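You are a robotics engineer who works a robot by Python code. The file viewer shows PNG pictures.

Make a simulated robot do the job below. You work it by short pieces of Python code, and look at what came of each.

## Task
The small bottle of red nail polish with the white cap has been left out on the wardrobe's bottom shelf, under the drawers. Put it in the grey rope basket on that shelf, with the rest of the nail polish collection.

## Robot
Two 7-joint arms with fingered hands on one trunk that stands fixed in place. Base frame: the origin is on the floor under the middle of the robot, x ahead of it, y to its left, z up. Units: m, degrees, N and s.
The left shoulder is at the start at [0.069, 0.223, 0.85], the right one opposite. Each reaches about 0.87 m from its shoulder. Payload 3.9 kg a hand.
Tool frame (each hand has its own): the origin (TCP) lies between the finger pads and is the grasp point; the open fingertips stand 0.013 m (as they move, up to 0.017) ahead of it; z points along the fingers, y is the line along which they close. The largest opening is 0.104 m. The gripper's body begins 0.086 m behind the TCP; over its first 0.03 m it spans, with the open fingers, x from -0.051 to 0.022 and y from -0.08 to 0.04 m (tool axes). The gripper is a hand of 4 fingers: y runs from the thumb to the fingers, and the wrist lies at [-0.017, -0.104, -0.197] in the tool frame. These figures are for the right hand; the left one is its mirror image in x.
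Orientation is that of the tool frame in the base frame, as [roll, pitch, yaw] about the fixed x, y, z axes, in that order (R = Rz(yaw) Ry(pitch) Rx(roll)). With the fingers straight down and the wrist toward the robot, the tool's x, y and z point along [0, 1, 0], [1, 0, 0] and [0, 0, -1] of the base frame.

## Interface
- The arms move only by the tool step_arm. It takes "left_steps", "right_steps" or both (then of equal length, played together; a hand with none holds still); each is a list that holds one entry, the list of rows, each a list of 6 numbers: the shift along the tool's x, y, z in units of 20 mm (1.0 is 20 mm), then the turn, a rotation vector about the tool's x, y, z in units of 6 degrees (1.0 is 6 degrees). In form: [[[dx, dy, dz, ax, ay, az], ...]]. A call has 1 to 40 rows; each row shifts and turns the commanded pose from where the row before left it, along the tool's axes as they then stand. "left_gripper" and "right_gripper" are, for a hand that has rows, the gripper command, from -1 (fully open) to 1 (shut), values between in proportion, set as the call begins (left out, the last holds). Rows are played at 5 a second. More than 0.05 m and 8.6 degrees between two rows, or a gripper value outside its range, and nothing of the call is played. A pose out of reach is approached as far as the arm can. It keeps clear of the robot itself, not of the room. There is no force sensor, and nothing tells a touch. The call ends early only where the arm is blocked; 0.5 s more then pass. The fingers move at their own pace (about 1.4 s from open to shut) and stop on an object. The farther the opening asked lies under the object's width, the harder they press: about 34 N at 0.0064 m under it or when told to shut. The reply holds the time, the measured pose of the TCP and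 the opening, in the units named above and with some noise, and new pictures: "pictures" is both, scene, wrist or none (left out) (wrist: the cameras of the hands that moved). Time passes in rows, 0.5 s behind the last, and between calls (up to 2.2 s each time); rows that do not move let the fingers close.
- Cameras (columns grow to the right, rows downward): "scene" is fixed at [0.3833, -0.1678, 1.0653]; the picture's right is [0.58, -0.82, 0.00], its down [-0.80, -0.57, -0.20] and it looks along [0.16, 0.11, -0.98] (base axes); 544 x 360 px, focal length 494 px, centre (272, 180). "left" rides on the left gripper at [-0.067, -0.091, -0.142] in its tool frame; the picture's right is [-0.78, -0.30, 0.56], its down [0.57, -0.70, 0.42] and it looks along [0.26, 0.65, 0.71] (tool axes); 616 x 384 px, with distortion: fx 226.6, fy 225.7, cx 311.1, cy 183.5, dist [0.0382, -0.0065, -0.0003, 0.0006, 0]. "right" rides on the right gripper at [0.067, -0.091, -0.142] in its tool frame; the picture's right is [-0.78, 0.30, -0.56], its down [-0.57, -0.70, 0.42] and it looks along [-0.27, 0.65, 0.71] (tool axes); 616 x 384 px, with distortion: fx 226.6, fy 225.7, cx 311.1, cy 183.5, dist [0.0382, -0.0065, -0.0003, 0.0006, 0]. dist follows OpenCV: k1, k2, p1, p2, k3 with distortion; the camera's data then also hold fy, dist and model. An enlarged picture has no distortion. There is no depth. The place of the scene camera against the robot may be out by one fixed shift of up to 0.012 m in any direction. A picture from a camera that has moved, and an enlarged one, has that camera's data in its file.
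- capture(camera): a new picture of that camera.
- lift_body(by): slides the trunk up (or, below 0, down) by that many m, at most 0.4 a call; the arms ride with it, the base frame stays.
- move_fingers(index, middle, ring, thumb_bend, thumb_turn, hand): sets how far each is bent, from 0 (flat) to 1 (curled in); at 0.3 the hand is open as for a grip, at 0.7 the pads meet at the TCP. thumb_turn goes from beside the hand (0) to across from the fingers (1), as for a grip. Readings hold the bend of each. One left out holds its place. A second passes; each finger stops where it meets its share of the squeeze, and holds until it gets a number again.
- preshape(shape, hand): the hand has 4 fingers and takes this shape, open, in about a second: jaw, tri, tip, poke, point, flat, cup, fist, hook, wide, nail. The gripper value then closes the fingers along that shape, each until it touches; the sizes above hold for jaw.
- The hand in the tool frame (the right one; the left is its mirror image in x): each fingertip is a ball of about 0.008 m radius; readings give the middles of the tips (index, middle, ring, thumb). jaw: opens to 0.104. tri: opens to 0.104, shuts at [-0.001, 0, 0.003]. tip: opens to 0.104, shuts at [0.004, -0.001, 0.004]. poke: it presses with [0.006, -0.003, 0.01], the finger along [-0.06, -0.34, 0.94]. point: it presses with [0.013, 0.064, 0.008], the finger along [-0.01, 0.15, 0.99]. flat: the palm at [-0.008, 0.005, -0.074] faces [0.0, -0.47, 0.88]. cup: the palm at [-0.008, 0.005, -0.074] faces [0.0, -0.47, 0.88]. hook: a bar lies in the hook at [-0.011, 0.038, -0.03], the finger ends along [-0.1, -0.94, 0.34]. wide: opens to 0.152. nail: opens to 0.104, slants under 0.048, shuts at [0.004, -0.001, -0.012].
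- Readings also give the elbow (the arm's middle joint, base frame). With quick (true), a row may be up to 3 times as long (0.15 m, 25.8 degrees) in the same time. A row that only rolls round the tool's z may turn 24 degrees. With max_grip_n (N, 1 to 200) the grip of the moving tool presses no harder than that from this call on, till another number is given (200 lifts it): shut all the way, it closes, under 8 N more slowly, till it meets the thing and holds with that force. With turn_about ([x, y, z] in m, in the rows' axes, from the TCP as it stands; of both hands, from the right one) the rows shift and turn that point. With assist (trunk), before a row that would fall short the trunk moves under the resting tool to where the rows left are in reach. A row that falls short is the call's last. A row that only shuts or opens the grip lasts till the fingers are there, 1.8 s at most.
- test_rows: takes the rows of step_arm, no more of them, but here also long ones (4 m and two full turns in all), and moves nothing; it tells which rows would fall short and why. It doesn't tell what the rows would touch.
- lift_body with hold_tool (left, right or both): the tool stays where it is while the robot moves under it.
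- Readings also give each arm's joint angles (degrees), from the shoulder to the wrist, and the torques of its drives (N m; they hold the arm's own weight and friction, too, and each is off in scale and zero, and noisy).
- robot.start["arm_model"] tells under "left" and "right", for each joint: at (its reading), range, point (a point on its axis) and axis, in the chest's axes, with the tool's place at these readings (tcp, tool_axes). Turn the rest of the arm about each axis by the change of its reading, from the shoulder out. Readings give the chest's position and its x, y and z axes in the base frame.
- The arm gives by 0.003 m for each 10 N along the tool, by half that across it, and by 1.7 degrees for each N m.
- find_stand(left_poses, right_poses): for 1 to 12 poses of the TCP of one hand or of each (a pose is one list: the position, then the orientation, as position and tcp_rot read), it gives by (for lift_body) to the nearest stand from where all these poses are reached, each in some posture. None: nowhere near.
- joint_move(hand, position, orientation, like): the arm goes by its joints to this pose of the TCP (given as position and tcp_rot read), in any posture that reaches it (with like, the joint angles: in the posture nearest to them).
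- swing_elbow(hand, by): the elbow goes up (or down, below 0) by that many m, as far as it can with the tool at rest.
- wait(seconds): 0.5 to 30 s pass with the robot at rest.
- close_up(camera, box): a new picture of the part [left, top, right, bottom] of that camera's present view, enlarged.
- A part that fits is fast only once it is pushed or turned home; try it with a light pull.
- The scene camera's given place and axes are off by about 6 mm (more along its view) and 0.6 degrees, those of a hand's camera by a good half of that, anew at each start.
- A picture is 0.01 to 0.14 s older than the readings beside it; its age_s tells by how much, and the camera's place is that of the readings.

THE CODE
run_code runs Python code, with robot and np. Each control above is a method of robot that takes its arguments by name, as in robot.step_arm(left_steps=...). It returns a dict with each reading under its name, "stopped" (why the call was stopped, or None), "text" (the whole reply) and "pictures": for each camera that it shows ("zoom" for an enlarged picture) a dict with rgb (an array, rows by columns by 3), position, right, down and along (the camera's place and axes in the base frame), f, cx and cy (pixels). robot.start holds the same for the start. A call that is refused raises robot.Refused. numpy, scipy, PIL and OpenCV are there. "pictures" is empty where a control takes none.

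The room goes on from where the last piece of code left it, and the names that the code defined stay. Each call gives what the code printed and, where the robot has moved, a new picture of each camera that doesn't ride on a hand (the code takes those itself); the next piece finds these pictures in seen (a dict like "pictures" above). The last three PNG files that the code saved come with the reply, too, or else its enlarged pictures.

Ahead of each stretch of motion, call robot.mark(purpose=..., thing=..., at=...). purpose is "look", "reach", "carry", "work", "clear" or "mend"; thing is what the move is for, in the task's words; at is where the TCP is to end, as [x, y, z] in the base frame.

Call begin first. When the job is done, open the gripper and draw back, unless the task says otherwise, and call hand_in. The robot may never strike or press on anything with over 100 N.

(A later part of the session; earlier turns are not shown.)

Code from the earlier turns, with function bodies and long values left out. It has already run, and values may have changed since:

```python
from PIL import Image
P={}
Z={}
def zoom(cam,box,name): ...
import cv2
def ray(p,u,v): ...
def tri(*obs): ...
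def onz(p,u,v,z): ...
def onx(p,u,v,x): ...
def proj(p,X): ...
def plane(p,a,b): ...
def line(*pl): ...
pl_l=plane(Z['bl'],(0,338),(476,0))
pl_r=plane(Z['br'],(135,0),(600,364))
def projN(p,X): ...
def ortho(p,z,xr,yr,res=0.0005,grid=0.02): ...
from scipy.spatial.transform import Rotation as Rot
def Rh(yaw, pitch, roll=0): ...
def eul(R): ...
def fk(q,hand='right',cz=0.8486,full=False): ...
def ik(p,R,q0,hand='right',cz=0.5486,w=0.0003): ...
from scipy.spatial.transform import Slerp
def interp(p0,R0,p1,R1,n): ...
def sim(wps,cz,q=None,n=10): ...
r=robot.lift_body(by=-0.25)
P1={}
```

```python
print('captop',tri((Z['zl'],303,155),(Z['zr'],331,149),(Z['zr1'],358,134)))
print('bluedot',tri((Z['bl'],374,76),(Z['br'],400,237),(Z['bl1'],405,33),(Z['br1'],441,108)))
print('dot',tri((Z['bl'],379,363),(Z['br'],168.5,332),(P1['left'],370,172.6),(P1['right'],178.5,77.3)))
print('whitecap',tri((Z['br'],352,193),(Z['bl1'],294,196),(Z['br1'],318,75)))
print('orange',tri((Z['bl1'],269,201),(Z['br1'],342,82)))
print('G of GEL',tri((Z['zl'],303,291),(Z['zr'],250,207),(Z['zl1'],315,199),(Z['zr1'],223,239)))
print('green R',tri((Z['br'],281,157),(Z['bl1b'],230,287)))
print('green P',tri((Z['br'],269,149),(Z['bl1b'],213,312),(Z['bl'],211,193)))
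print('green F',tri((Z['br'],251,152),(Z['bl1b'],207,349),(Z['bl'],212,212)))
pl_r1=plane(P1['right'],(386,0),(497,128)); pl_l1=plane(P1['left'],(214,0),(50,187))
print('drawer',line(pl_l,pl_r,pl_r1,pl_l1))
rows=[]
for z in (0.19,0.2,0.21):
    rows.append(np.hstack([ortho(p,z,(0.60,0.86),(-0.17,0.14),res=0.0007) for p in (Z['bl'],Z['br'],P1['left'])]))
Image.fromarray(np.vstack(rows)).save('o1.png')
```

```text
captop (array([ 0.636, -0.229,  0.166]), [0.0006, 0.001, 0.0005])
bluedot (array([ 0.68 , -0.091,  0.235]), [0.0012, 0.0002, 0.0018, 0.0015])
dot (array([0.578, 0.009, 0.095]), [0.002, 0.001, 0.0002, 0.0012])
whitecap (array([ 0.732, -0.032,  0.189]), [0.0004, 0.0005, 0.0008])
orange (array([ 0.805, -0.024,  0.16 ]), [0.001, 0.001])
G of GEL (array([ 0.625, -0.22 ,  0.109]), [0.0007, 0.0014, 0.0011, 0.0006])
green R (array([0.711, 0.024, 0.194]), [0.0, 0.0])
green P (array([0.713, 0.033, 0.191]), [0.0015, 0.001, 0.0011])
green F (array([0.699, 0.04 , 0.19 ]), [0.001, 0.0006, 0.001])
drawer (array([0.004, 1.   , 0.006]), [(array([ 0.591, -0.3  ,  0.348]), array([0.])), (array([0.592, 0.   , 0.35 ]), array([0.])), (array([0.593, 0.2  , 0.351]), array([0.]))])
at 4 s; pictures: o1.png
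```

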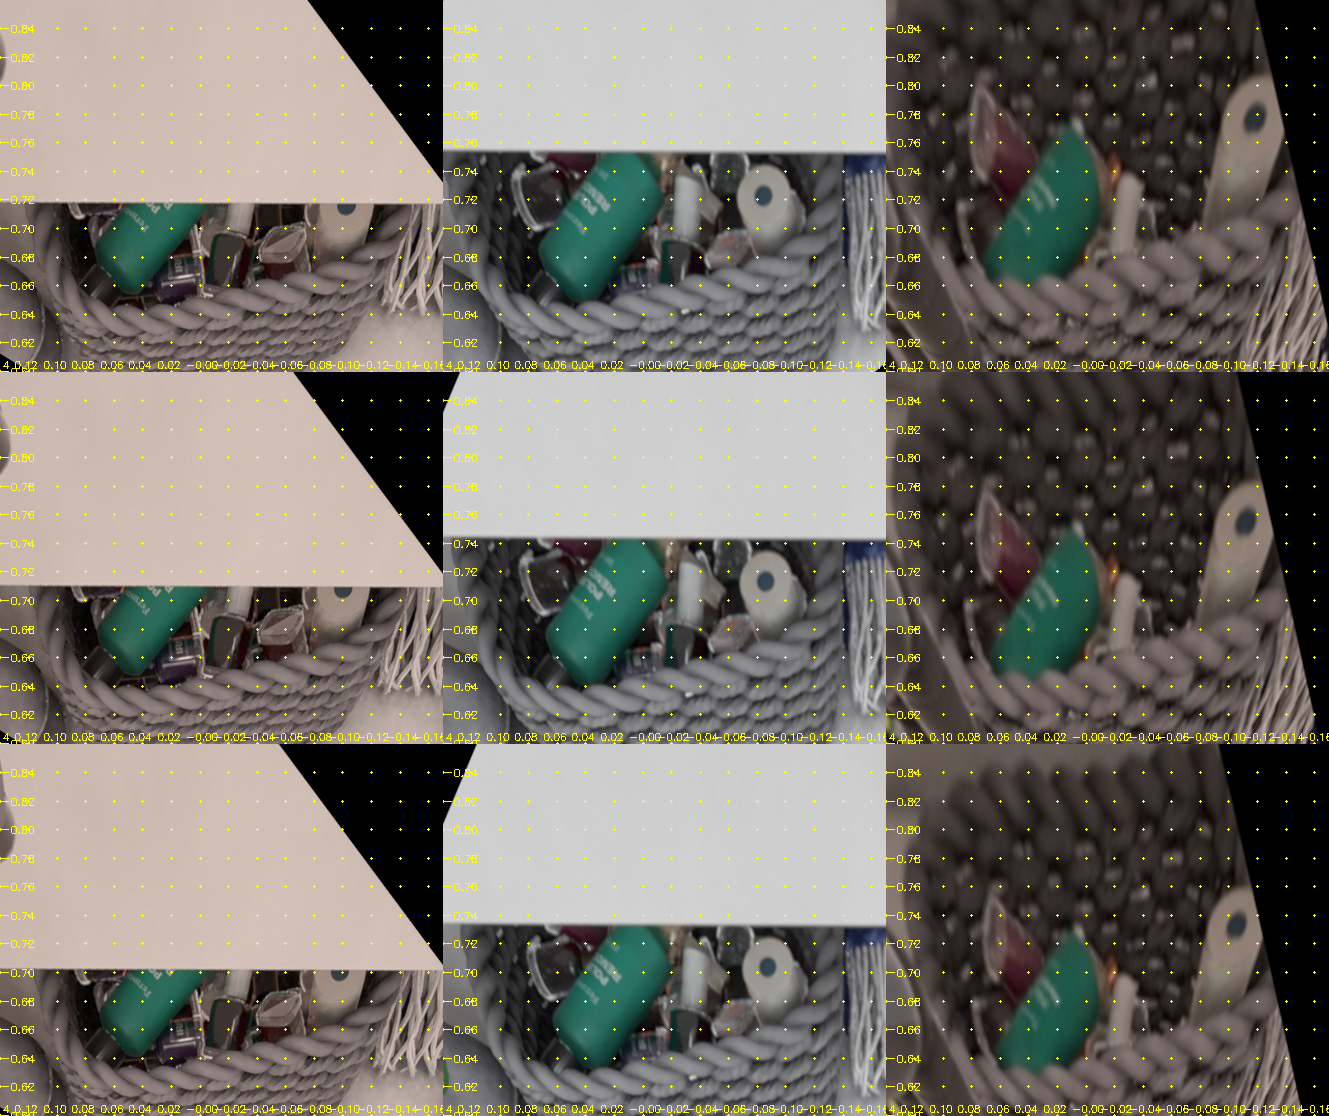

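```python
print('cap bottom ctr',tri((Z['zl'],301,214),(Z['zr1'],301,192),(Z['zl1'],313,52)))
print('hinge',tri((P['right'],309,250),(P['scene'],421,280)), tri((P['right'],322,210),(P['left'],590,46)))
print('dark bottle',tri((Z['br'],386,206),(Z['bl1b'],412,160)))
print('brown inverted',tri((Z['bl'],339,138),(Z['br'],350,242)))
print('dkgreen body',tri((Z['bl'],293,180),(Z['br'],305,218)))
print('left dark',tri((Z['br'],226,110),(Z['bl1'],145,368)))
def pose(r,h='right'):
    return np.array(r[h+'_position']),Rot.from_euler('xyz',r[h+'_tcp_rot'],degrees=True).as_matrix()
def rows_from(p,R,poses):
    rows=[]
    for p1,R1 in poses:
        rows.append(np.r_[R.T@(p1-p)/0.02,np.degrees(Rot.from_matrix(R.T@R1).as_rotvec())/6].round(4).tolist())
        p,R=p1,R1
    return rows
def ease(n,k=0.3):
    t=(np.arange(n)+0.5)/n;v=np.minimum(1,np.minimum(t,1-t)/k+0.15);return np.cumsum(v)/v.sum()
def bez(pts,s):
    pts=[np.array(x,float) for x in pts]
    while len(pts)>1: pts=[a+(b-a)*s for a,b in zip(pts,pts[1:])]
    return pts[0]
def curve(pts,R0,R1,n,r0=0,r1=1):
    sl=Slerp([0,1],Rot.from_matrix([R0,R1]))
    return [(bez(pts,s),sl(np.clip((s-r0)/(r1-r0),0,1)).as_matrix()) for s in ease(n)]
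pc,Rc=pose(r); pL,RL=pose(r,'left')
Rg=Rh(30,40)
C=np.array([0.637,-0.229,0.153])
g=C-Rg@np.array([-0.001,0,0.003])
pre=g-0.065*Rg[:,2]
path=curve([pc,pre-0.07*Rg[:,2]+[0,0.015,0],pre],Rc,Rg,16)
rows=rows_from(pc,Rc,path+curve([pre,g],Rg,Rg,6))
print(g,pre,np.linalg.norm(np.array(rows)[:,:3],axis=1).max()*0.02,np.linalg.norm(np.array(rows)[:,3:],axis=1).max()*6)
print(robot.test_rows(right_steps=[rows])['text'])
```

```text
cap bottom ctr (array([ 0.639, -0.229,  0.132]), [0.0008, 0.0018, 0.0017])
hinge (array([ 0.531, -0.384,  0.183]), [0.003, 0.003]) (array([ 0.655, -0.386,  0.182]), [0.0009, 0.0009])
dark bottle (array([ 0.787, -0.05 ,  0.144]), [0.0018, 0.0018])
brown inverted (array([ 0.689, -0.058,  0.188]), [0.0021, 0.0021])
dkgreen body (array([ 0.69 , -0.018,  0.177]), [0.0017, 0.0017])
left dark (array([0.734, 0.082, 0.174]), [0.0032, 0.0032])
[ 0.636 -0.23   0.156] [ 0.592 -0.255  0.197] 0.023398551237202702 6.118750607762993
right hand would fall short: row 15 (row 15: the arm would meet the robot's body; short by 0.006 m and 3.0 degrees; another posture of the arm reaches the last pose; with assist the robot looks for a place from which the rows are in reach)
right fingertips at the last pose, as now bent (base frame): [[0.675, -0.275, 0.162], [0.663, -0.283, 0.144], [0.647, -0.293, 0.128], [0.607, -0.177, 0.154]]
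at 4 s; pictures: scene
```

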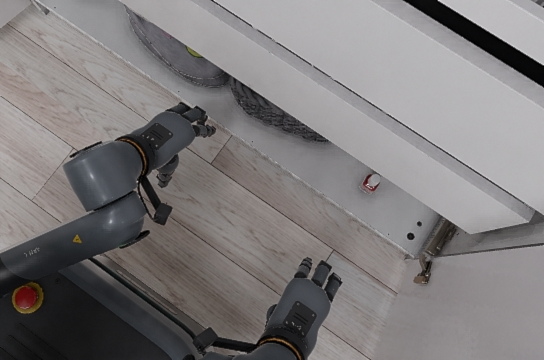

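```python
for yaw,a in ((35,40),(40,40),(45,40),(40,35),(45,35),(50,35),(40,45),(50,45)):
    Rg=Rh(yaw,a);g=C-Rg@np.array([-0.001,0,0.003]);pre=g-0.06*Rg[:,2]
    path=curve([pc,pre-0.07*Rg[:,2]+[0,0.03,0],pre],Rc,Rg,16)
    rows=rows_from(pc,Rc,path+curve([pre,g],Rg,Rg,6))
    print(yaw,a,robot.test_rows(right_steps=[rows])['text'])
```

```text
35 40 every row is in reach
right fingertips at the last pose, as now bent (base frame): [[0.678, -0.272, 0.162], [0.667, -0.281, 0.144], [0.652, -0.292, 0.128], [0.603, -0.18, 0.154]]
40 40 right hand would fall short: row 20 (row 20: the arm would meet the robot's body; short by 0.012 m and 0.0 degrees; another posture of the arm reaches the last pose; with assist the robot looks for a place from which the rows are in reach)
right fingertips at the last pose, as now bent (base frame): [[0.682, -0.268, 0.162], [0.672, -0.278, 0.144], [0.658, -0.29, 0.128], [0.599, -0.183, 0.154]]
45 40 every row is in reach
right fingertips at the last pose, as now bent (base frame): [[0.685, -0.264, 0.162], [0.676, -0.275, 0.144], [0.663, -0.288, 0.128], [0.595, -0.187, 0.154]]
40 35 right hand would fall short: row 18 (row 18: the arm would meet the robot's body; short by 0.013 m and 0.0 degrees; another posture of the arm reaches the last pose; with assist the robot looks for a place from which the rows are in reach)
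right fingertips at the last pose, as now bent (base frame): [[0.681, -0.269, 0.163], [0.672, -0.278, 0.144], [0.659, -0.289, 0.126], [0.598, -0.183, 0.154]]
45 35 right hand would fall short: row 21 (row 21: the arm would meet the robot's body; short by 0.01 m and 0.0 degrees; another posture of the arm reaches the last pose; with assist the robot looks for a place from which the rows are in reach)
right fingertips at the last pose, as now bent (base frame): [[0.685, -0.265, 0.163], [0.677, -0.275, 0.143], [0.665, -0.287, 0.126], [0.595, -0.187, 0.154]]
50 35 every row is in reach
right fingertips at the last pose, as now bent (base frame): [[0.688, -0.261, 0.163], [0.681, -0.271, 0.143], [0.67, -0.284, 0.126], [0.591, -0.191, 0.154]]
40 45 every row is in reach
right fingertips at the last pose, as now bent (base frame): [[0.683, -0.268, 0.162], [0.671, -0.279, 0.145], [0.656, -0.292, 0.13], [0.599, -0.183, 0.154]]
50 45 every row is in reach
right fingertips at the last pose, as now bent (base frame): [[0.689, -0.26, 0.161], [0.679, -0.272, 0.144], [0.667, -0.287, 0.13], [0.591, -0.191, 0.154]]
at 4 s; pictures: scene
```

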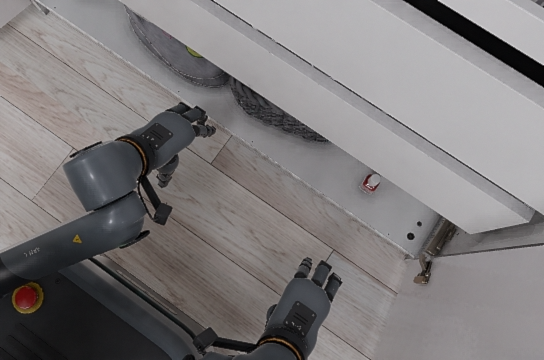

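```python
from scipy.optimize import minimize
def cap(a,b,r,n=4,r2=None):
    r2=r if r2 is None else r2
    return [np.r_[np.array(a)+(np.array(b)-np.array(a))*t,r+(r2-r)*t] for t in np.linspace(0,1,n)]
def handmodel(gap=0.04):
    S=[];h=gap/2+0.008
    for x0,x1,y in ((0.011,0.009,h),(-0.012,-0.011,h),(-0.038,-0.035,0.06)):
        pip=(x0,0.043+0.33*y,-0.022-0.2*y)
        S+=cap((x1,y,0.003),pip,0.009,4,0.011)+cap(pip,(x0,0.036,-0.07),0.012)
    S+=cap((0,-h,0.002),(0,-0.022-0.55*h,-0.04),0.009,4,0.013)+cap((0,-0.022-0.55*h,-0.04),(0,-0.025,-0.085),0.014,4,0.02)
    for x in (0.003,-0.014,-0.032):
        S+=cap((x,0.025,-0.08),(x,-0.045,-0.118),0.02,5)
    S+=cap((-0.014,-0.05,-0.125),(-0.017,-0.104,-0.197),0.04,4,0.048)
    S+=[np.r_[0.070,-0.098,-0.150,0.022]]+cap((0.067,-0.098,-0.15),(0.02,-0.07,-0.15),0.01,3)
    return np.array(S)
rimpts=np.array([(0.70,0.10),(0.66,0.098),(0.632,0.08),(0.62,0.05),(0.624,0.01),(0.635,-0.04),(0.65,-0.085),(0.668,-0.115),(0.70,-0.13),(0.75,-0.128),(0.80,-0.115),(0.83,-0.08),(0.83,0.0),(0.82,0.07),(0.79,0.11),(0.74,0.11),(0.70,0.10)])
OB=[]
for a_,b_ in zip(rimpts,rimpts[1:]): OB+=cap(np.r_[a_,0.205],np.r_[b_,0.205],0.011,5)
BE=cap((0.68,-0.091,0.222),(0.69,-0.088,0.15),0.021,5)
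HEAP=cap((0.685,0.048,0.168),(0.738,0.008,0.178),0.022,6)+cap((0.69,-0.018,0.168),(0.70,-0.021,0.172),0.014,2)+cap((0.71,-0.026,0.178),(0.73,-0.032,0.184),0.009,3)+cap((0.689,-0.058,0.176),(0.69,-0.058,0.15),0.017,2)+cap((0.787,-0.05,0.135),(0.76,-0.05,0.135),0.016,3)
OB=np.array(OB);BE=np.array(BE);HEAP=np.array(HEAP)
def dist(W,O): return (np.linalg.norm(W[:,None,:3]-O[None,:,:3],axis=2)-W[:,None,3]-O[None,:,3]).min()
def ddrawer(W):
    dx=0.592-W[:,0];dz=0.348-W[:,2]
    return (np.where((dx>0)&(dz>0),np.hypot(dx,dz),np.maximum(dx,dz))-W[:,3]).min()
def world(S,p,R): return np.c_[S[:,:3]@R.T+p,S[:,3]]
LH=handmodel(0.104);LH[:,0]*=-1;LHW=world(LH,pL,RL)
def bottlemodel(a):
    d=np.array([-np.cos(np.radians(a)),0,np.sin(np.radians(a))]);c=np.array([-0.001,0,0.003])
    return np.array(cap(c-0.006*d,c+0.02*d,0.009,3)+cap(c+0.034*d,c+0.05*d,0.016,3)),c,d
HM=handmodel()
def clear(p,R,a,HM=HM):
    W=world(HM,p,R);B=world(bottlemodel(a)[0],p,R)
    return dict(drawer=ddrawer(W),rim=dist(W,OB),beige=dist(W,BE),heap=dist(W,HEAP),left=dist(W,LHW),b_rim=dist(B,OB),b_beige=dist(B,BE),b_heap=dist(B,HEAP))
def Rp(yaw,pitch,roll):
    # palm down (y forward/up), then rolled about the horizontal forward axis toward handshake
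    R0=np.column_stack([[0,1,0],[0,0,1],[1,0,0]]).astype(float)
    return Rot.from_euler('z',yaw,degrees=True).as_matrix()@Rot.from_euler('x',roll,degrees=True).as_matrix()@Rot.from_euler('y',pitch,degrees=True).as_matrix()@R0
rng=np.random.default_rng(0)
for a in (40,45):
  Bm,c,d=bottlemodel(a)
  def cost(v):
    p=v[:3]/1000;R=Rp(*v[3:]);k=clear(p,R,a);com=p+R@(c+0.036*d)
    pen=sum(max(0,m-k[n]) for n,m in dict(drawer=0.018,rim=0.014,beige=0.014,heap=0.008,left=0.02,b_rim=0.012,b_beige=0.008,b_heap=0.002).items())
    return 1000*(com[2]+10*pen+2*max(0,np.hypot(com[0]-0.74,com[1]+0.02)-0.04))
  for i in range(5):
    v0=np.array([720,-20,225,rng.uniform(0,45),rng.uniform(35,60),rng.uniform(0,60)])
    s=minimize(cost,v0,method='Nelder-Mead',options=dict(maxiter=1500,initial_simplex=np.vstack([v0,v0+12*np.eye(6)])))
    p=s.x[:3]/1000;R=Rp(*s.x[3:])
    print(a,s.x.round(),round(s.fun),'com',p+R@(c+0.036*d),'d',R@d,{k:round(v*1000) for k,v in clear(p,R,a).items()})
```

```text
40 [733.  -8. 221.  20.  48.  15.] 195 com [ 0.757 -0.024  0.195] d [ 0.615 -0.433 -0.659] {'drawer': 18, 'rim': 22, 'beige': 14, 'heap': 8, 'left': 40, 'b_rim': 41, 'b_beige': 61, 'b_heap': 2}
40 [744.  -6. 231.  -4.  49.  35.] 198 com [ 0.76  -0.019  0.198] d [ 0.39  -0.381 -0.838] {'drawer': 18, 'rim': 19, 'beige': 14, 'heap': 8, 'left': 30, 'b_rim': 40, 'b_beige': 66, 'b_heap': 2}
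40 [738. -18. 220.   6.  51.  19.] 192 com [ 0.756 -0.037  0.192] d [ 0.463 -0.519 -0.718] {'drawer': 18, 'rim': 24, 'beige': 15, 'heap': 8, 'left': 24, 'b_rim': 44, 'b_beige': 52, 'b_heap': 2}
40 [729.  -5. 220.  26.  45.   5.] 200 com [ 0.757 -0.021  0.2  ] d [ 0.73  -0.447 -0.516] {'drawer': 25, 'rim': 19, 'beige': 14, 'heap': 8, 'left': 42, 'b_rim': 37, 'b_beige': 64, 'b_heap': 2}
40 [751. -29. 225.  -8.  48.  23.] 196 com [ 0.766 -0.05   0.196] d [ 0.357 -0.569 -0.741] {'drawer': 23, 'rim': 19, 'beige': 14, 'heap': 8, 'left': 28, 'b_rim': 35, 'b_beige': 54, 'b_heap': 16}
45 [742. -19. 227.  -6.  52.  30.] 194 com [ 0.759 -0.033  0.194] d [ 0.4   -0.383 -0.832] {'drawer': 18, 'rim': 24, 'beige': 14, 'heap': 8, 'left': 33, 'b_rim': 43, 'b_beige': 56, 'b_heap': 5}
45 [727. -13. 223.  25.  47.  12.] 197 com [ 0.753 -0.024  0.197] d [ 0.683 -0.317 -0.658] {'drawer': 18, 'rim': 22, 'beige': 14, 'heap': 8, 'left': 56, 'b_rim': 43, 'b_beige': 58, 'b_heap': 2}
45 [740. -22. 222.  -3.  52.  25.] 190 com [ 0.756 -0.037  0.19 ] d [ 0.41  -0.428 -0.806] {'drawer': 18, 'rim': 24, 'beige': 14, 'heap': 8, 'left': 28, 'b_rim': 46, 'b_beige': 51, 'b_heap': 2}
45 [737. -12. 227.  -7.  50.  31.] 195 com [ 0.754 -0.025  0.195] d [ 0.409 -0.371 -0.833] {'drawer': 22, 'rim': 22, 'beige': 14, 'heap': 8, 'left': 25, 'b_rim': 48, 'b_beige': 57, 'b_heap': 2}
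45 [736. -10. 227.  13.  48.  24.] 197 com [ 0.758 -0.021  0.197] d [ 0.559 -0.32  -0.765] {'drawer': 20, 'rim': 23, 'beige': 14, 'heap': 10, 'left': 36, 'b_rim': 40, 'b_beige': 64, 'b_heap': 2}
at 4 s; pictures: none, as the robot has not moved
```

```python
def whole(yaw,a,rel=(0.738,-0.018,0.222),ro=(10,51,19)):
    Rg=Rh(yaw,a);g=C-Rg@np.array([-0.001,0,0.003]);pre=g-0.06*Rg[:,2]
    Rr=Rp(*ro);rel=np.array(rel);Re=Rp(ro[0]+8,ro[1]-12,ro[2]-10)
    ent=np.array([0.64,-0.025,0.275])
    path=curve([pc,pre-0.07*Rg[:,2]+[0,0.03,0],pre],Rc,Rg,12)+curve([pre,g],Rg,Rg,3)
    path+=curve([g,g+[-0.03,0,0.1],[0.56,-0.1,0.275],ent],Rg,Re,14,0.1,0.9)+curve([ent,[0.72,-0.02,0.27],rel],Re,Rr,8)
    return path
for yaw,a in ((35,40),(45,40),(50,40),(40,45),(45,45),(50,45),(55,45)):
    rows=rows_from(pc,Rc,whole(yaw,a))
    print(yaw,a,robot.test_rows(right_steps=[rows])['text'].split('\n')[0])
```

```text
35 40 right hand would fall short: row 11 (row 11: the arm would meet the robot's body; short by 0.004 m and 2.0 degrees; another posture of the arm reaches the last pose; with assist the robot looks for a place from which the rows are in reach)
45 40 right hand would fall short: row 22 (row 22: the arm would meet the robot's body; short by 0.024 m and 8.0 degrees; another posture of the arm reaches the last pose; with assist the robot looks for a place from which the rows are in reach)
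50 40 right hand would fall short: row 23 (row 23: the arm would meet the robot's body; short by 0.023 m and 7.0 degrees; another posture of the arm reaches the last pose; with assist the robot looks for a place from which the rows are in reach)
40 45 every row is in reach
45 45 right hand would fall short: row 23 (row 23: the arm would meet the robot's body; short by 0.023 m and 8.0 degrees; another posture of the arm reaches the last pose; with assist the robot looks for a place from which the rows are in reach)
50 45 right hand would fall short: row 29, 30, 31, 32, 33, 34, 35, 36, 37 (row 29: the arm would meet the robot's body; short by 0.003 m and 0.0 degrees; another posture of the arm reaches the last pose; with assist the robot looks for a place from which the rows are in reach)
55 45 right hand would fall short: row 30, 31, 32, 33, 34, 35, 36, 37 (row 30: the arm would meet the robot's body; short by 0.008 m and 1.0 degrees; another posture of the arm reaches the last pose; with assist the robot looks for a place from which the rows are in reach)
at 4 s; pictures: scene
```

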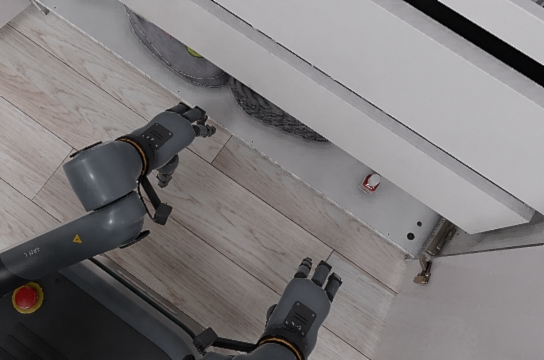

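```python
C=np.array([0.6372,-0.229,0.153])
A=45
Rg=Rh(40,A);g=C-Rg@np.array([-0.001,0,0.003]);pre=g-0.055*Rg[:,2]
pL1=np.array([0.445,0.25,0.35]);RL1=Rot.from_euler('z',-22,degrees=True).as_matrix()@RL
for n in (14,16):
    path=curve([pc,pre-0.07*Rg[:,2]+[0,0.03,0],pre],Rc,Rg,n)
    lpath=curve([pL,pL1],RL,RL1,n)
    rows=rows_from(pc,Rc,path);lrows=rows_from(pL,RL,lpath)
    print(robot.test_rows(right_steps=[rows],left_steps=[lrows])['text'])
    print(robot.test_rows(right_steps=[rows_from(pc,Rc,path+curve([pre,g],Rg,Rg,6))])['text'])
    print(np.linalg.norm(np.array(rows)[:,:3],axis=1).max()*0.02,np.linalg.norm(np.array(rows)[:,3:],axis=1).max()*6)
H0=handmodel(0.104)
for p,R in path[::2]+[(pre,Rg),(g,Rg)]:
    W=world(H0,p,R);print(p,'drawer',round(ddrawer(W),3),'ymin',(W[:,1]-W[:,3]).min().round(3),'zmin',(W[:,2]-W[:,3]).min().round(3),'xmax',(W[:,0]+W[:,3]).max().round(3))
```

```text
every row is in reach
left fingertips at the last pose, as now bent (base frame): [[0.496, 0.218, 0.345], [0.505, 0.239, 0.344], [0.514, 0.261, 0.348], [0.39, 0.274, 0.347]]
right fingertips at the last pose, as now bent (base frame): [[0.653, -0.293, 0.2], [0.642, -0.304, 0.183], [0.627, -0.316, 0.169], [0.569, -0.208, 0.193]]
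every row is in reach
right fingertips at the last pose, as now bent (base frame): [[0.683, -0.268, 0.161], [0.672, -0.279, 0.144], [0.657, -0.291, 0.13], [0.599, -0.183, 0.154]]
0.02970971134157988 6.029497561157148
every row is in reach
left fingertips at the last pose, as now bent (base frame): [[0.496, 0.218, 0.345], [0.505, 0.239, 0.344], [0.514, 0.261, 0.348], [0.39, 0.273, 0.347]]
right fingertips at the last pose, as now bent (base frame): [[0.653, -0.293, 0.2], [0.642, -0.303, 0.183], [0.627, -0.316, 0.169], [0.569, -0.208, 0.193]]
every row is in reach
right fingertips at the last pose, as now bent (base frame): [[0.683, -0.268, 0.161], [0.672, -0.278, 0.144], [0.657, -0.291, 0.13], [0.599, -0.183, 0.154]]
0.025622899133392378 5.296802242863141
[ 0.386 -0.221  0.255] drawer 0.143 ymin -0.287 zmin 0.243 xmax 0.46
[ 0.418 -0.227  0.253] drawer 0.114 ymin -0.298 zmin 0.24 xmax 0.492
[ 0.467 -0.236  0.247] drawer 0.078 ymin -0.313 zmin 0.232 xmax 0.539
[ 0.511 -0.244  0.239] drawer 0.054 ymin -0.324 zmin 0.221 xmax 0.579
[ 0.548 -0.25   0.23 ] drawer 0.042 ymin -0.335 zmin 0.208 xmax 0.613
[ 0.576 -0.253  0.218] drawer 0.045 ymin -0.343 zmin 0.191 xmax 0.638
[ 0.596 -0.255  0.205] drawer 0.059 ymin -0.347 zmin 0.173 xmax 0.654
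[ 0.605 -0.255  0.197] drawer 0.069 ymin -0.348 zmin 0.162 xmax 0.659
[ 0.606 -0.255  0.195] drawer 0.07 ymin -0.348 zmin 0.159 xmax 0.66
[ 0.636 -0.23   0.156] drawer 0.05 ymin -0.323 zmin 0.12 xmax 0.69
at 4 s; pictures: scene
```

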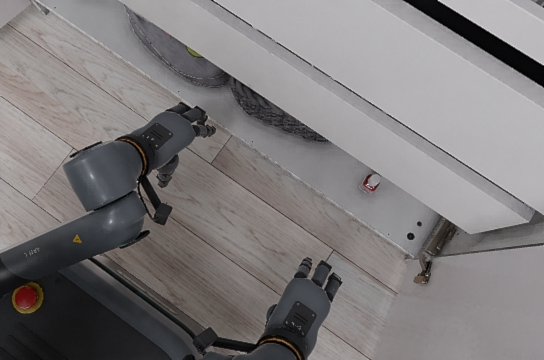

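```python
robot.mark(purpose='reach',thing='small bottle of red nail polish',at=g.round(4).tolist())
r=robot.preshape(shape='tri',hand='right');print(r['right_bend'],r['right_fingertips'])
pre=g-0.055*Rg[:,2]+[0,0.004,0]
path=curve([pc,pre-0.07*Rg[:,2]+[0,0.03,0],pre],Rc,Rg,14);lpath=curve([pL,pL1],RL,RL1,14)
rows=rows_from(pc,Rc,path);lrows=rows_from(pL,RL,lpath)
t=robot.test_rows(right_steps=[rows],left_steps=[lrows])['text'];print(t)
if t.startswith('every'):
    r=robot.step_arm(right_steps=[rows],left_steps=[lrows],right_gripper=-0.2,pictures='wrist');print(r['text'])
    pc,Rc=path[-1];pL,RL=lpath[-1]
    P2={}
    for c in ['left','right']:
        p=robot.capture(camera=c)['pictures'][c];P2[c]=p
        Image.fromarray(p['rgb']).resize((1232,768),Image.LANCZOS).save(f'{c}2.png')
```

```text
[0.3, 0.3, 0.92, 0.3, 0.98] [[0.0118, 0.0591, 0.0026], [-0.0104, 0.0593, 0.0037], [-0.0301, -0.0069, -0.0483], [0.0004, -0.0597, 0.0006]]
every row is in reach
left fingertips at the last pose, as now bent (base frame): [[0.496, 0.218, 0.345], [0.505, 0.239, 0.344], [0.514, 0.261, 0.348], [0.39, 0.274, 0.347]]
right fingertips at the last pose, as now bent (base frame): [[0.653, -0.289, 0.2], [0.642, -0.3, 0.183], [0.56, -0.281, 0.206], [0.569, -0.204, 0.193]]
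time: 7.8
left_position: [0.4446, 0.2511, 0.3485]
left_tcp_rot: [179.8, 0.0, 68.2]
left_finger_gap: 0.1037
left_shape: jaw
left_bend: [0.3, 0.3, 0.3, 0.3, 0.98]
left_fingertips: [[-0.0122, 0.0587, 0.0024], [0.0109, 0.0603, 0.0047], [0.0346, 0.0602, -0.001], [-0.0007, -0.0596, 0.001]]
left_joint angles: [-4.8, 25.1, 0.4, 141.5, 32.7, -94.0, 2.0]
left_joint torques: [7.46, 4.26, 4.52, 4.32, -0.48, 0.92, 0.17]
left_elbow: [0.0736, 0.3454, 0.339]
right_position: [0.6072, -0.2523, 0.1928]
right_tcp_rot: [-179.8, -45.0, 39.9]
right_finger_gap: 0.0628
right_shape: tri
right_bend: [0.46, 0.46, 0.95, 0.46, 1.0]
right_fingertips: [[0.01, 0.0388, 0.0039], [-0.0113, 0.0396, 0.0042], [-0.0297, -0.0074, -0.0546], [0.0004, -0.0398, 0.0033]]
right_joint angles: [-3.9, 11.6, -11.3, 97.8, -13.1, -39.9, 88.2]
right_joint torques: [9.53, 2.08, 2.5, 8.26, -1.03, 0.74, -0.01]
right_elbow: [0.0792, -0.2776, 0.3147]
left joints allow a turn about the tool's z of: [220.0, -80.0]
right joints allow a turn about the tool's z of: [170.0, -340.0]
trunk travel left (down, up): [-0.053, 0.887]
chest position: [0.0004, -0.0002, 0.6006]
chest axes: [[1.0, 0.0, -0.0001], [0.0, 1.0, 0.0], [0.0001, 0.0, 1.0]]
at 8 s; pictures: scene, left2.png, right2.png
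```

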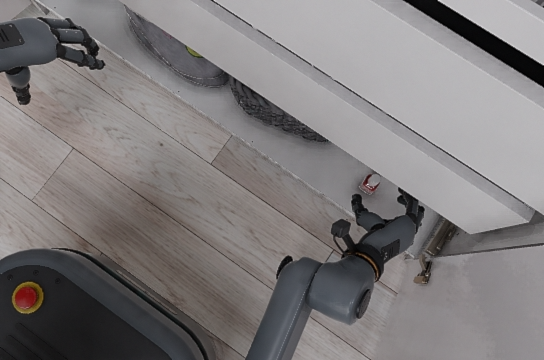

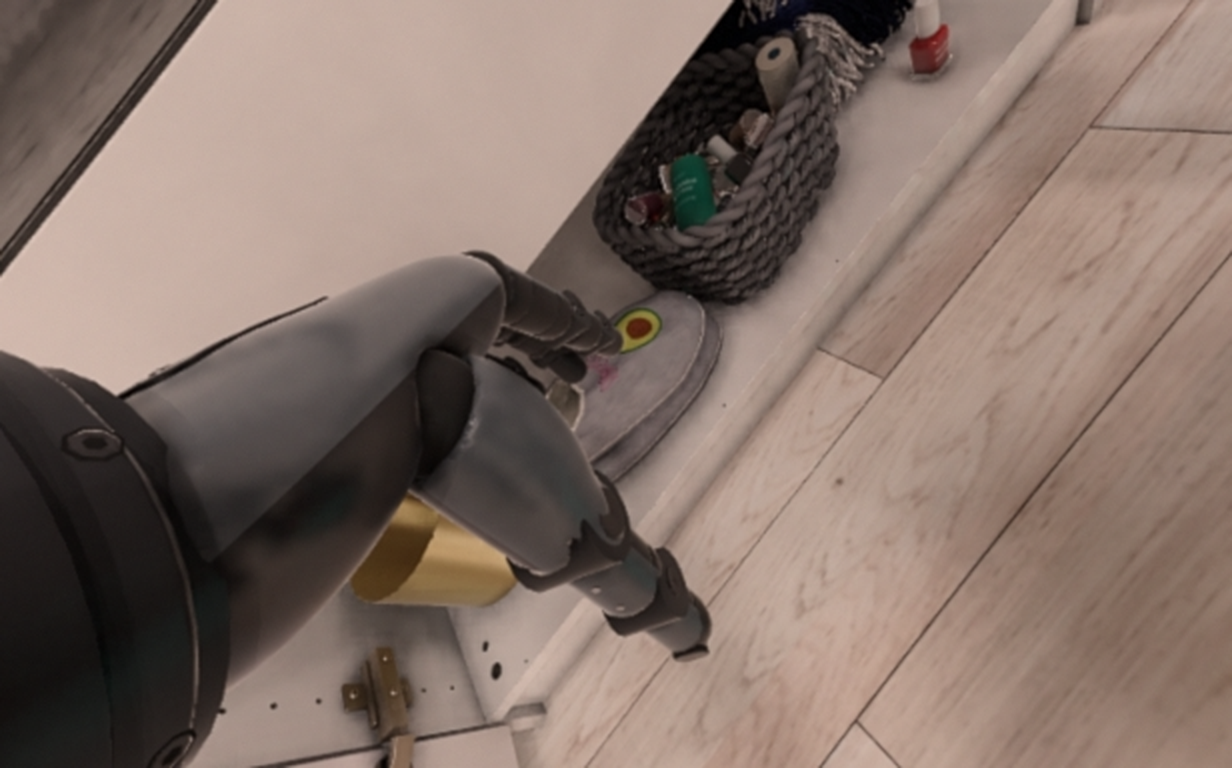

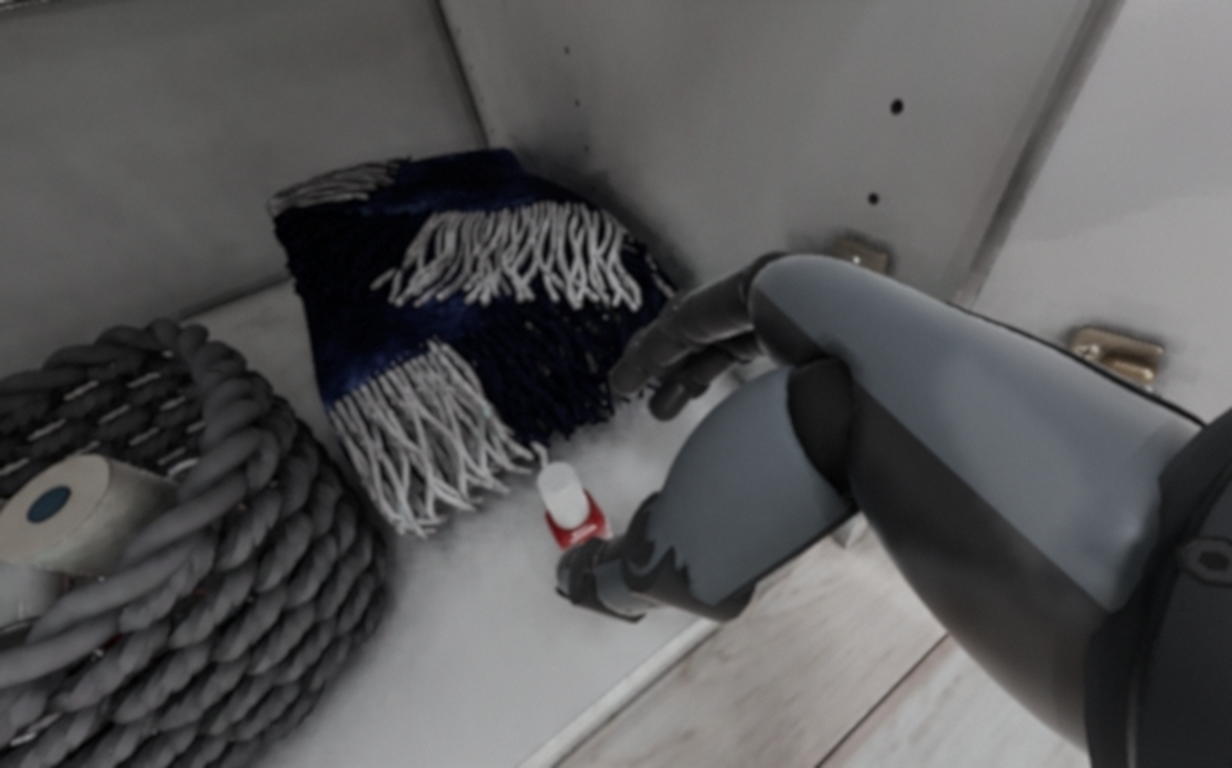

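```python
p=zoom('right',[240,180,343,300],'zr2')
im=p['rgb'].copy()
pm,Rm=pose(r)
for X in [[0.637,-0.229,0.166],[0.637,-0.229,0.153],[0.637,-0.229,0.132]]+[pm+Rm@np.array(t) for t in r['right_fingertips']]:
    u=proj(p,X);cv2.circle(im,(int(u[0]),int(u[1])),2,(0,255,0),-1);print(u)
Image.fromarray(im).resize((im.shape[1]*2,im.shape[0]*2)).save('zr2.png')
p=zoom('left',[290,10,430,125],'bl2');Image.fromarray((255*(p['rgb']/255.)**0.65).astype('u1')).resize((p['rgb'].shape[1]*2,p['rgb'].shape[0]*2),Image.LANCZOS).save('bl2.png')
p=zoom('scene',[265,165,465,330],'hs');Image.fromarray(p['rgb']).resize((p['rgb'].shape[1]*2,p['rgb'].shape[0]*2),Image.LANCZOS).save('hs.png')
print(pc,pm)
```

```text
zr2 (385, 616, 3) {'position': array([ 0.507, -0.216,  0.341]), 'right': array([-0.532, -0.833, -0.155]), 'down': array([-0.531,  0.47 , -0.705]), 'along': array([ 0.66 , -0.292, -0.692]), 'f': 731.0, 'cx': 370.8, 'cy': 11.1, 'age_s': 0.105}
[261.127 178.806]
[272.309 202.387]
[288.56  236.658]
[374.214  22.399]
[431.489  62.771]
[628.572 180.443]
[302.9   308.211]
bl2 (385, 616, 3) {'position': array([0.336, 0.222, 0.489]), 'right': array([-0.561, -0.611, -0.559]), 'down': array([-0.437,  0.792, -0.427]), 'along': array([ 0.703,  0.005, -0.711]), 'f': 773.4, 'cx': 143.5, 'cy': 582.6, 'age_s': 0.104}
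hs (360, 544, 3) {'position': array([ 0.383, -0.168,  1.065]), 'right': array([ 0.578, -0.816,  0.   ]), 'down': array([-0.8  , -0.567, -0.196]), 'along': array([ 0.16 ,  0.114, -0.981]), 'f': 1079.0, 'cx': 69.1, 'cy': 32.7, 'age_s': 0.111}
[ 0.606 -0.251  0.195] [ 0.607 -0.252  0.193]
at 8 s; pictures: zr2.png, bl2.png, hs.png
```

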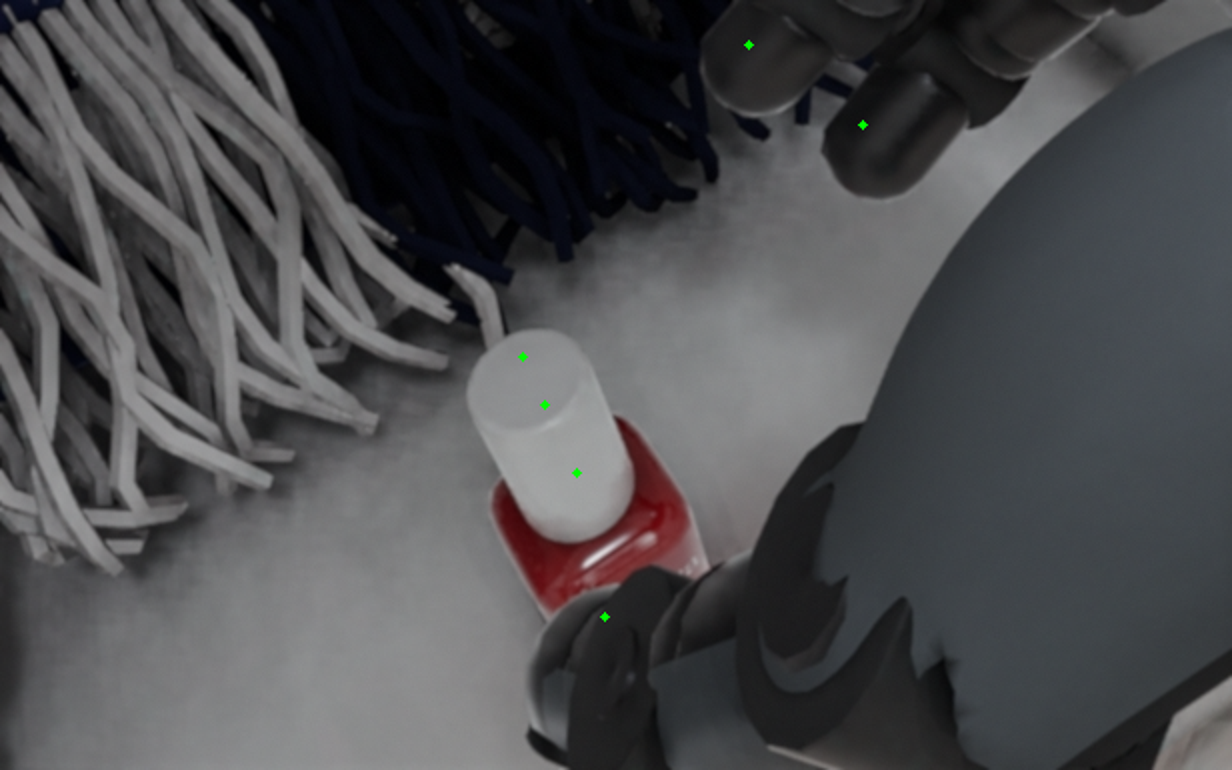

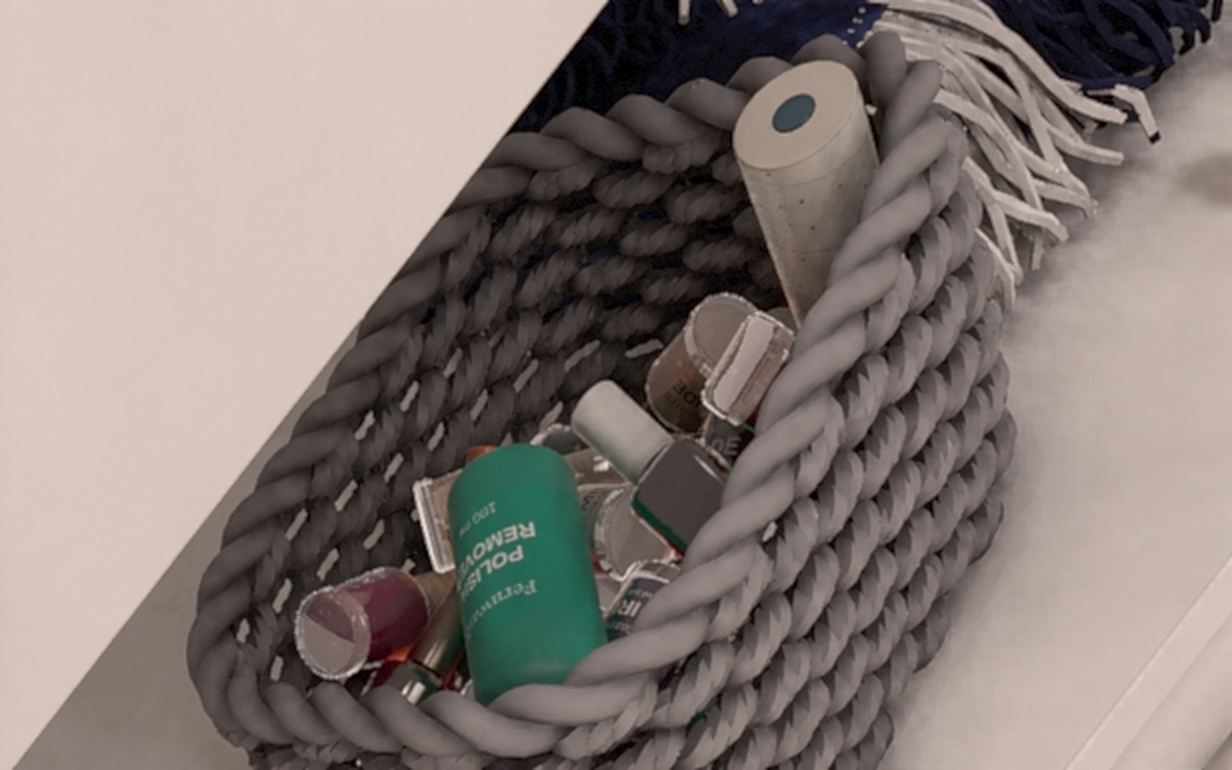

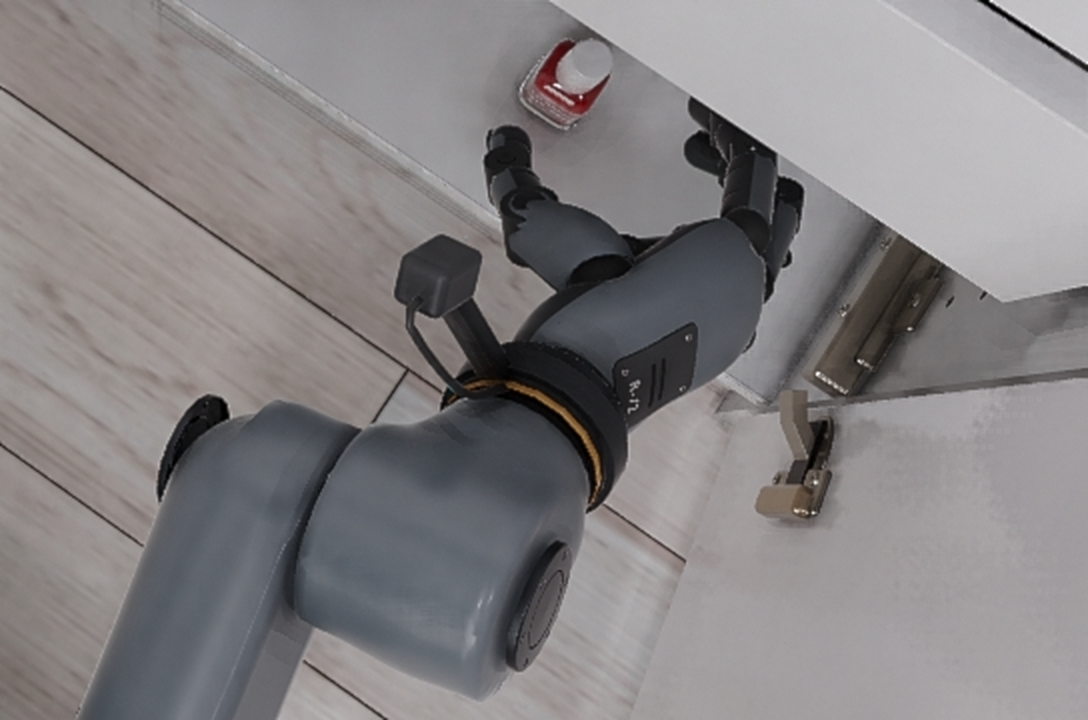

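```python
print(tri((Z['zl'],303,155),(Z['zr'],331,149),(Z['zr1'],358,134),(Z['zr2'],265-4,190-8)))
r_pre=r;scene_pre=seen['scene']
def meas(n=4,h='right'):
    rs=[robot.capture(camera='scene') for _ in range(n)]
    if h+'_position' not in rs[0]: return None
    return np.mean([x[h+'_position'] for x in rs],0)
m=meas();print(m)
off=(pm if m is None else m)-pc;print('off',off)
pc=pc+off*0.8
path=curve([pc,g],Rc,Rg,7)
rows=rows_from(pc,Rc,path)
t=robot.test_rows(right_steps=[rows])['text'];print(t)
if t.startswith('every'):
    r=robot.step_arm(right_steps=[rows],pictures='wrist');print(r['right_position'],r['right_tcp_rot'],r['stopped'],g)
    pc,Rc=path[-1]
    p=zoom('right',[250,170,373,300],'zr3');im=p['rgb'].copy();pm,Rm=pose(r)
    for X in [[0.637,-0.229,0.166],[0.637,-0.229,0.132]]+[pm+Rm@np.array(t) for t in r['right_fingertips']]:
        u=proj(p,X);cv2.circle(im,(int(u[0]),int(u[1])),2,(0,255,0),-1)
    Image.fromarray(im).resize((im.shape[1]*2,im.shape[0]*2)).save('zr3.png')
    zoom('scene',[325,150,425,216],'zs3')
```

```text
(array([ 0.636, -0.229,  0.166]), [0.0006, 0.0011, 0.0003, 0.0004])
None
off [ 0.001 -0.001 -0.002]
every row is in reach
right fingertips at the last pose, as now bent (base frame): [[0.669, -0.252, 0.161], [0.658, -0.261, 0.146], [0.586, -0.261, 0.173], [0.612, -0.196, 0.154]]
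[0.637, -0.228, 0.1572] [-179.9, -44.9, 40.0] None [ 0.636 -0.23   0.156]
zr3 (385, 616, 3) {'position': array([ 0.538, -0.195,  0.305]), 'right': array([-0.532, -0.832, -0.155]), 'down': array([-0.532,  0.471, -0.704]), 'along': array([ 0.659, -0.292, -0.693]), 'f': 673.6, 'cx': 306.8, 'cy': 40.2, 'age_s': 0.102}
zs3 (360, 544, 3) {'position': array([ 0.383, -0.168,  1.065]), 'right': array([ 0.578, -0.816,  0.   ]), 'down': array([-0.8  , -0.567, -0.196]), 'along': array([ 0.16 ,  0.114, -0.981]), 'f': 2690.3, 'cx': -288.3, 'cy': 163.7, 'age_s': 0.108}
at 10 s; pictures: scene, zr3.png, zs3.png
```

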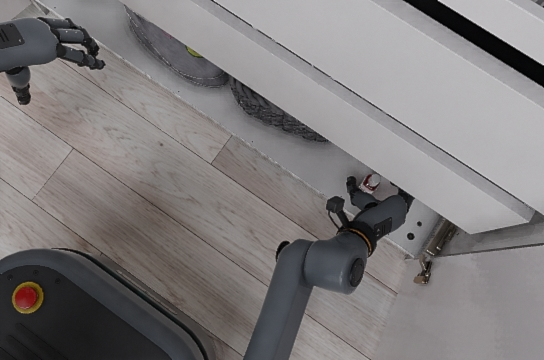

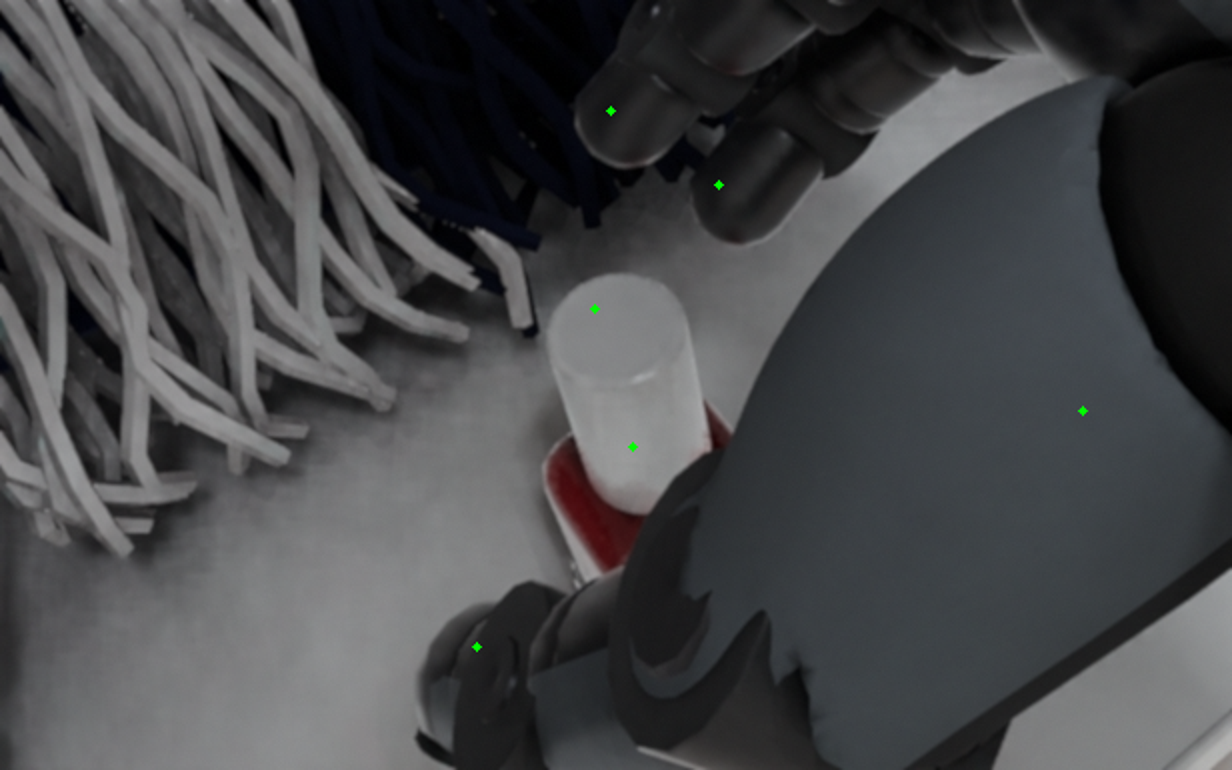

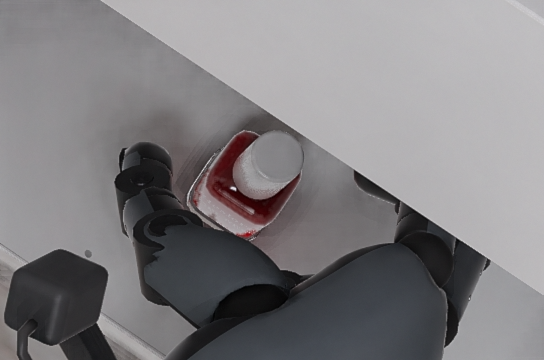

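```python
r=robot.step_arm(right_steps=[[[0,0,0,0,0,0]]],right_gripper=1,max_grip_n=15,pictures='none');print(r['text'])
p=zoom('right',[250,170,373,300],'zr4');Image.fromarray(p['rgb']).resize((1232,770)).save('zr4.png')
zoom('scene',[325,150,425,216],'zs4')
```

```text
time: 12.2
left_position: [0.4447, 0.2509, 0.3483]
left_tcp_rot: [179.8, 0.0, 68.2]
left_finger_gap: 0.1037
left_shape: jaw
left_bend: [0.3, 0.3, 0.3, 0.3, 0.98]
left_fingertips: [[-0.0122, 0.0587, 0.0024], [0.0109, 0.0603, 0.0047], [0.0346, 0.0602, -0.001], [-0.0007, -0.0596, 0.001]]
left_joint angles: [-4.8, 25.1, 0.4, 141.4, 32.6, -94.0, 2.0]
left_joint torques: [7.0, 3.8, 4.76, 4.39, -0.44, 0.98, 0.13]
left_elbow: [0.0736, 0.3454, 0.339]
right_position: [0.6369, -0.2279, 0.1571]
right_tcp_rot: [-180.0, -44.9, 40.1]
right_finger_gap: 0.0109
right_shape: tri
right_bend: [0.69, 0.67, 0.98, 0.64, 1.0]
right_fingertips: [[0.0086, 0.0102, 0.0042], [-0.0117, 0.0121, 0.0029], [-0.0301, -0.0063, -0.0586], [-0.0001, -0.0159, 0.0017]]
right_joint angles: [2.5, 12.4, -15.8, 84.6, -20.0, -34.5, 99.6]
right_joint torques: [11.55, 1.54, 2.74, 8.16, -1.04, 0.77, 0.06]
right_elbow: [0.1098, -0.2771, 0.3183]
right joints allow a turn about the tool's z of: [0.0, -340.0]
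trunk travel left (down, up): [-0.053, 0.887]
chest position: [0.0005, -0.0002, 0.6009]
chest axes: [[1.0, 0.0, -0.0002], [0.0, 1.0, 0.0], [0.0002, 0.0, 1.0]]
zr4 (385, 616, 3) {'position': array([ 0.538, -0.195,  0.305]), 'right': array([-0.532, -0.833, -0.156]), 'down': array([-0.532,  0.471, -0.704]), 'along': array([ 0.659, -0.291, -0.693]), 'f': 673.6, 'cx': 306.8, 'cy': 40.2, 'age_s': 0.097}
zs4 (360, 544, 3) {'position': array([ 0.383, -0.168,  1.065]), 'right': array([ 0.578, -0.816,  0.   ]), 'down': array([-0.8  , -0.567, -0.196]), 'along': array([ 0.16 ,  0.114, -0.981]), 'f': 2690.3, 'cx': -288.3, 'cy': 163.7, 'age_s': 0.103}
at 12 s; pictures: scene, zr4.png, zs4.png
```

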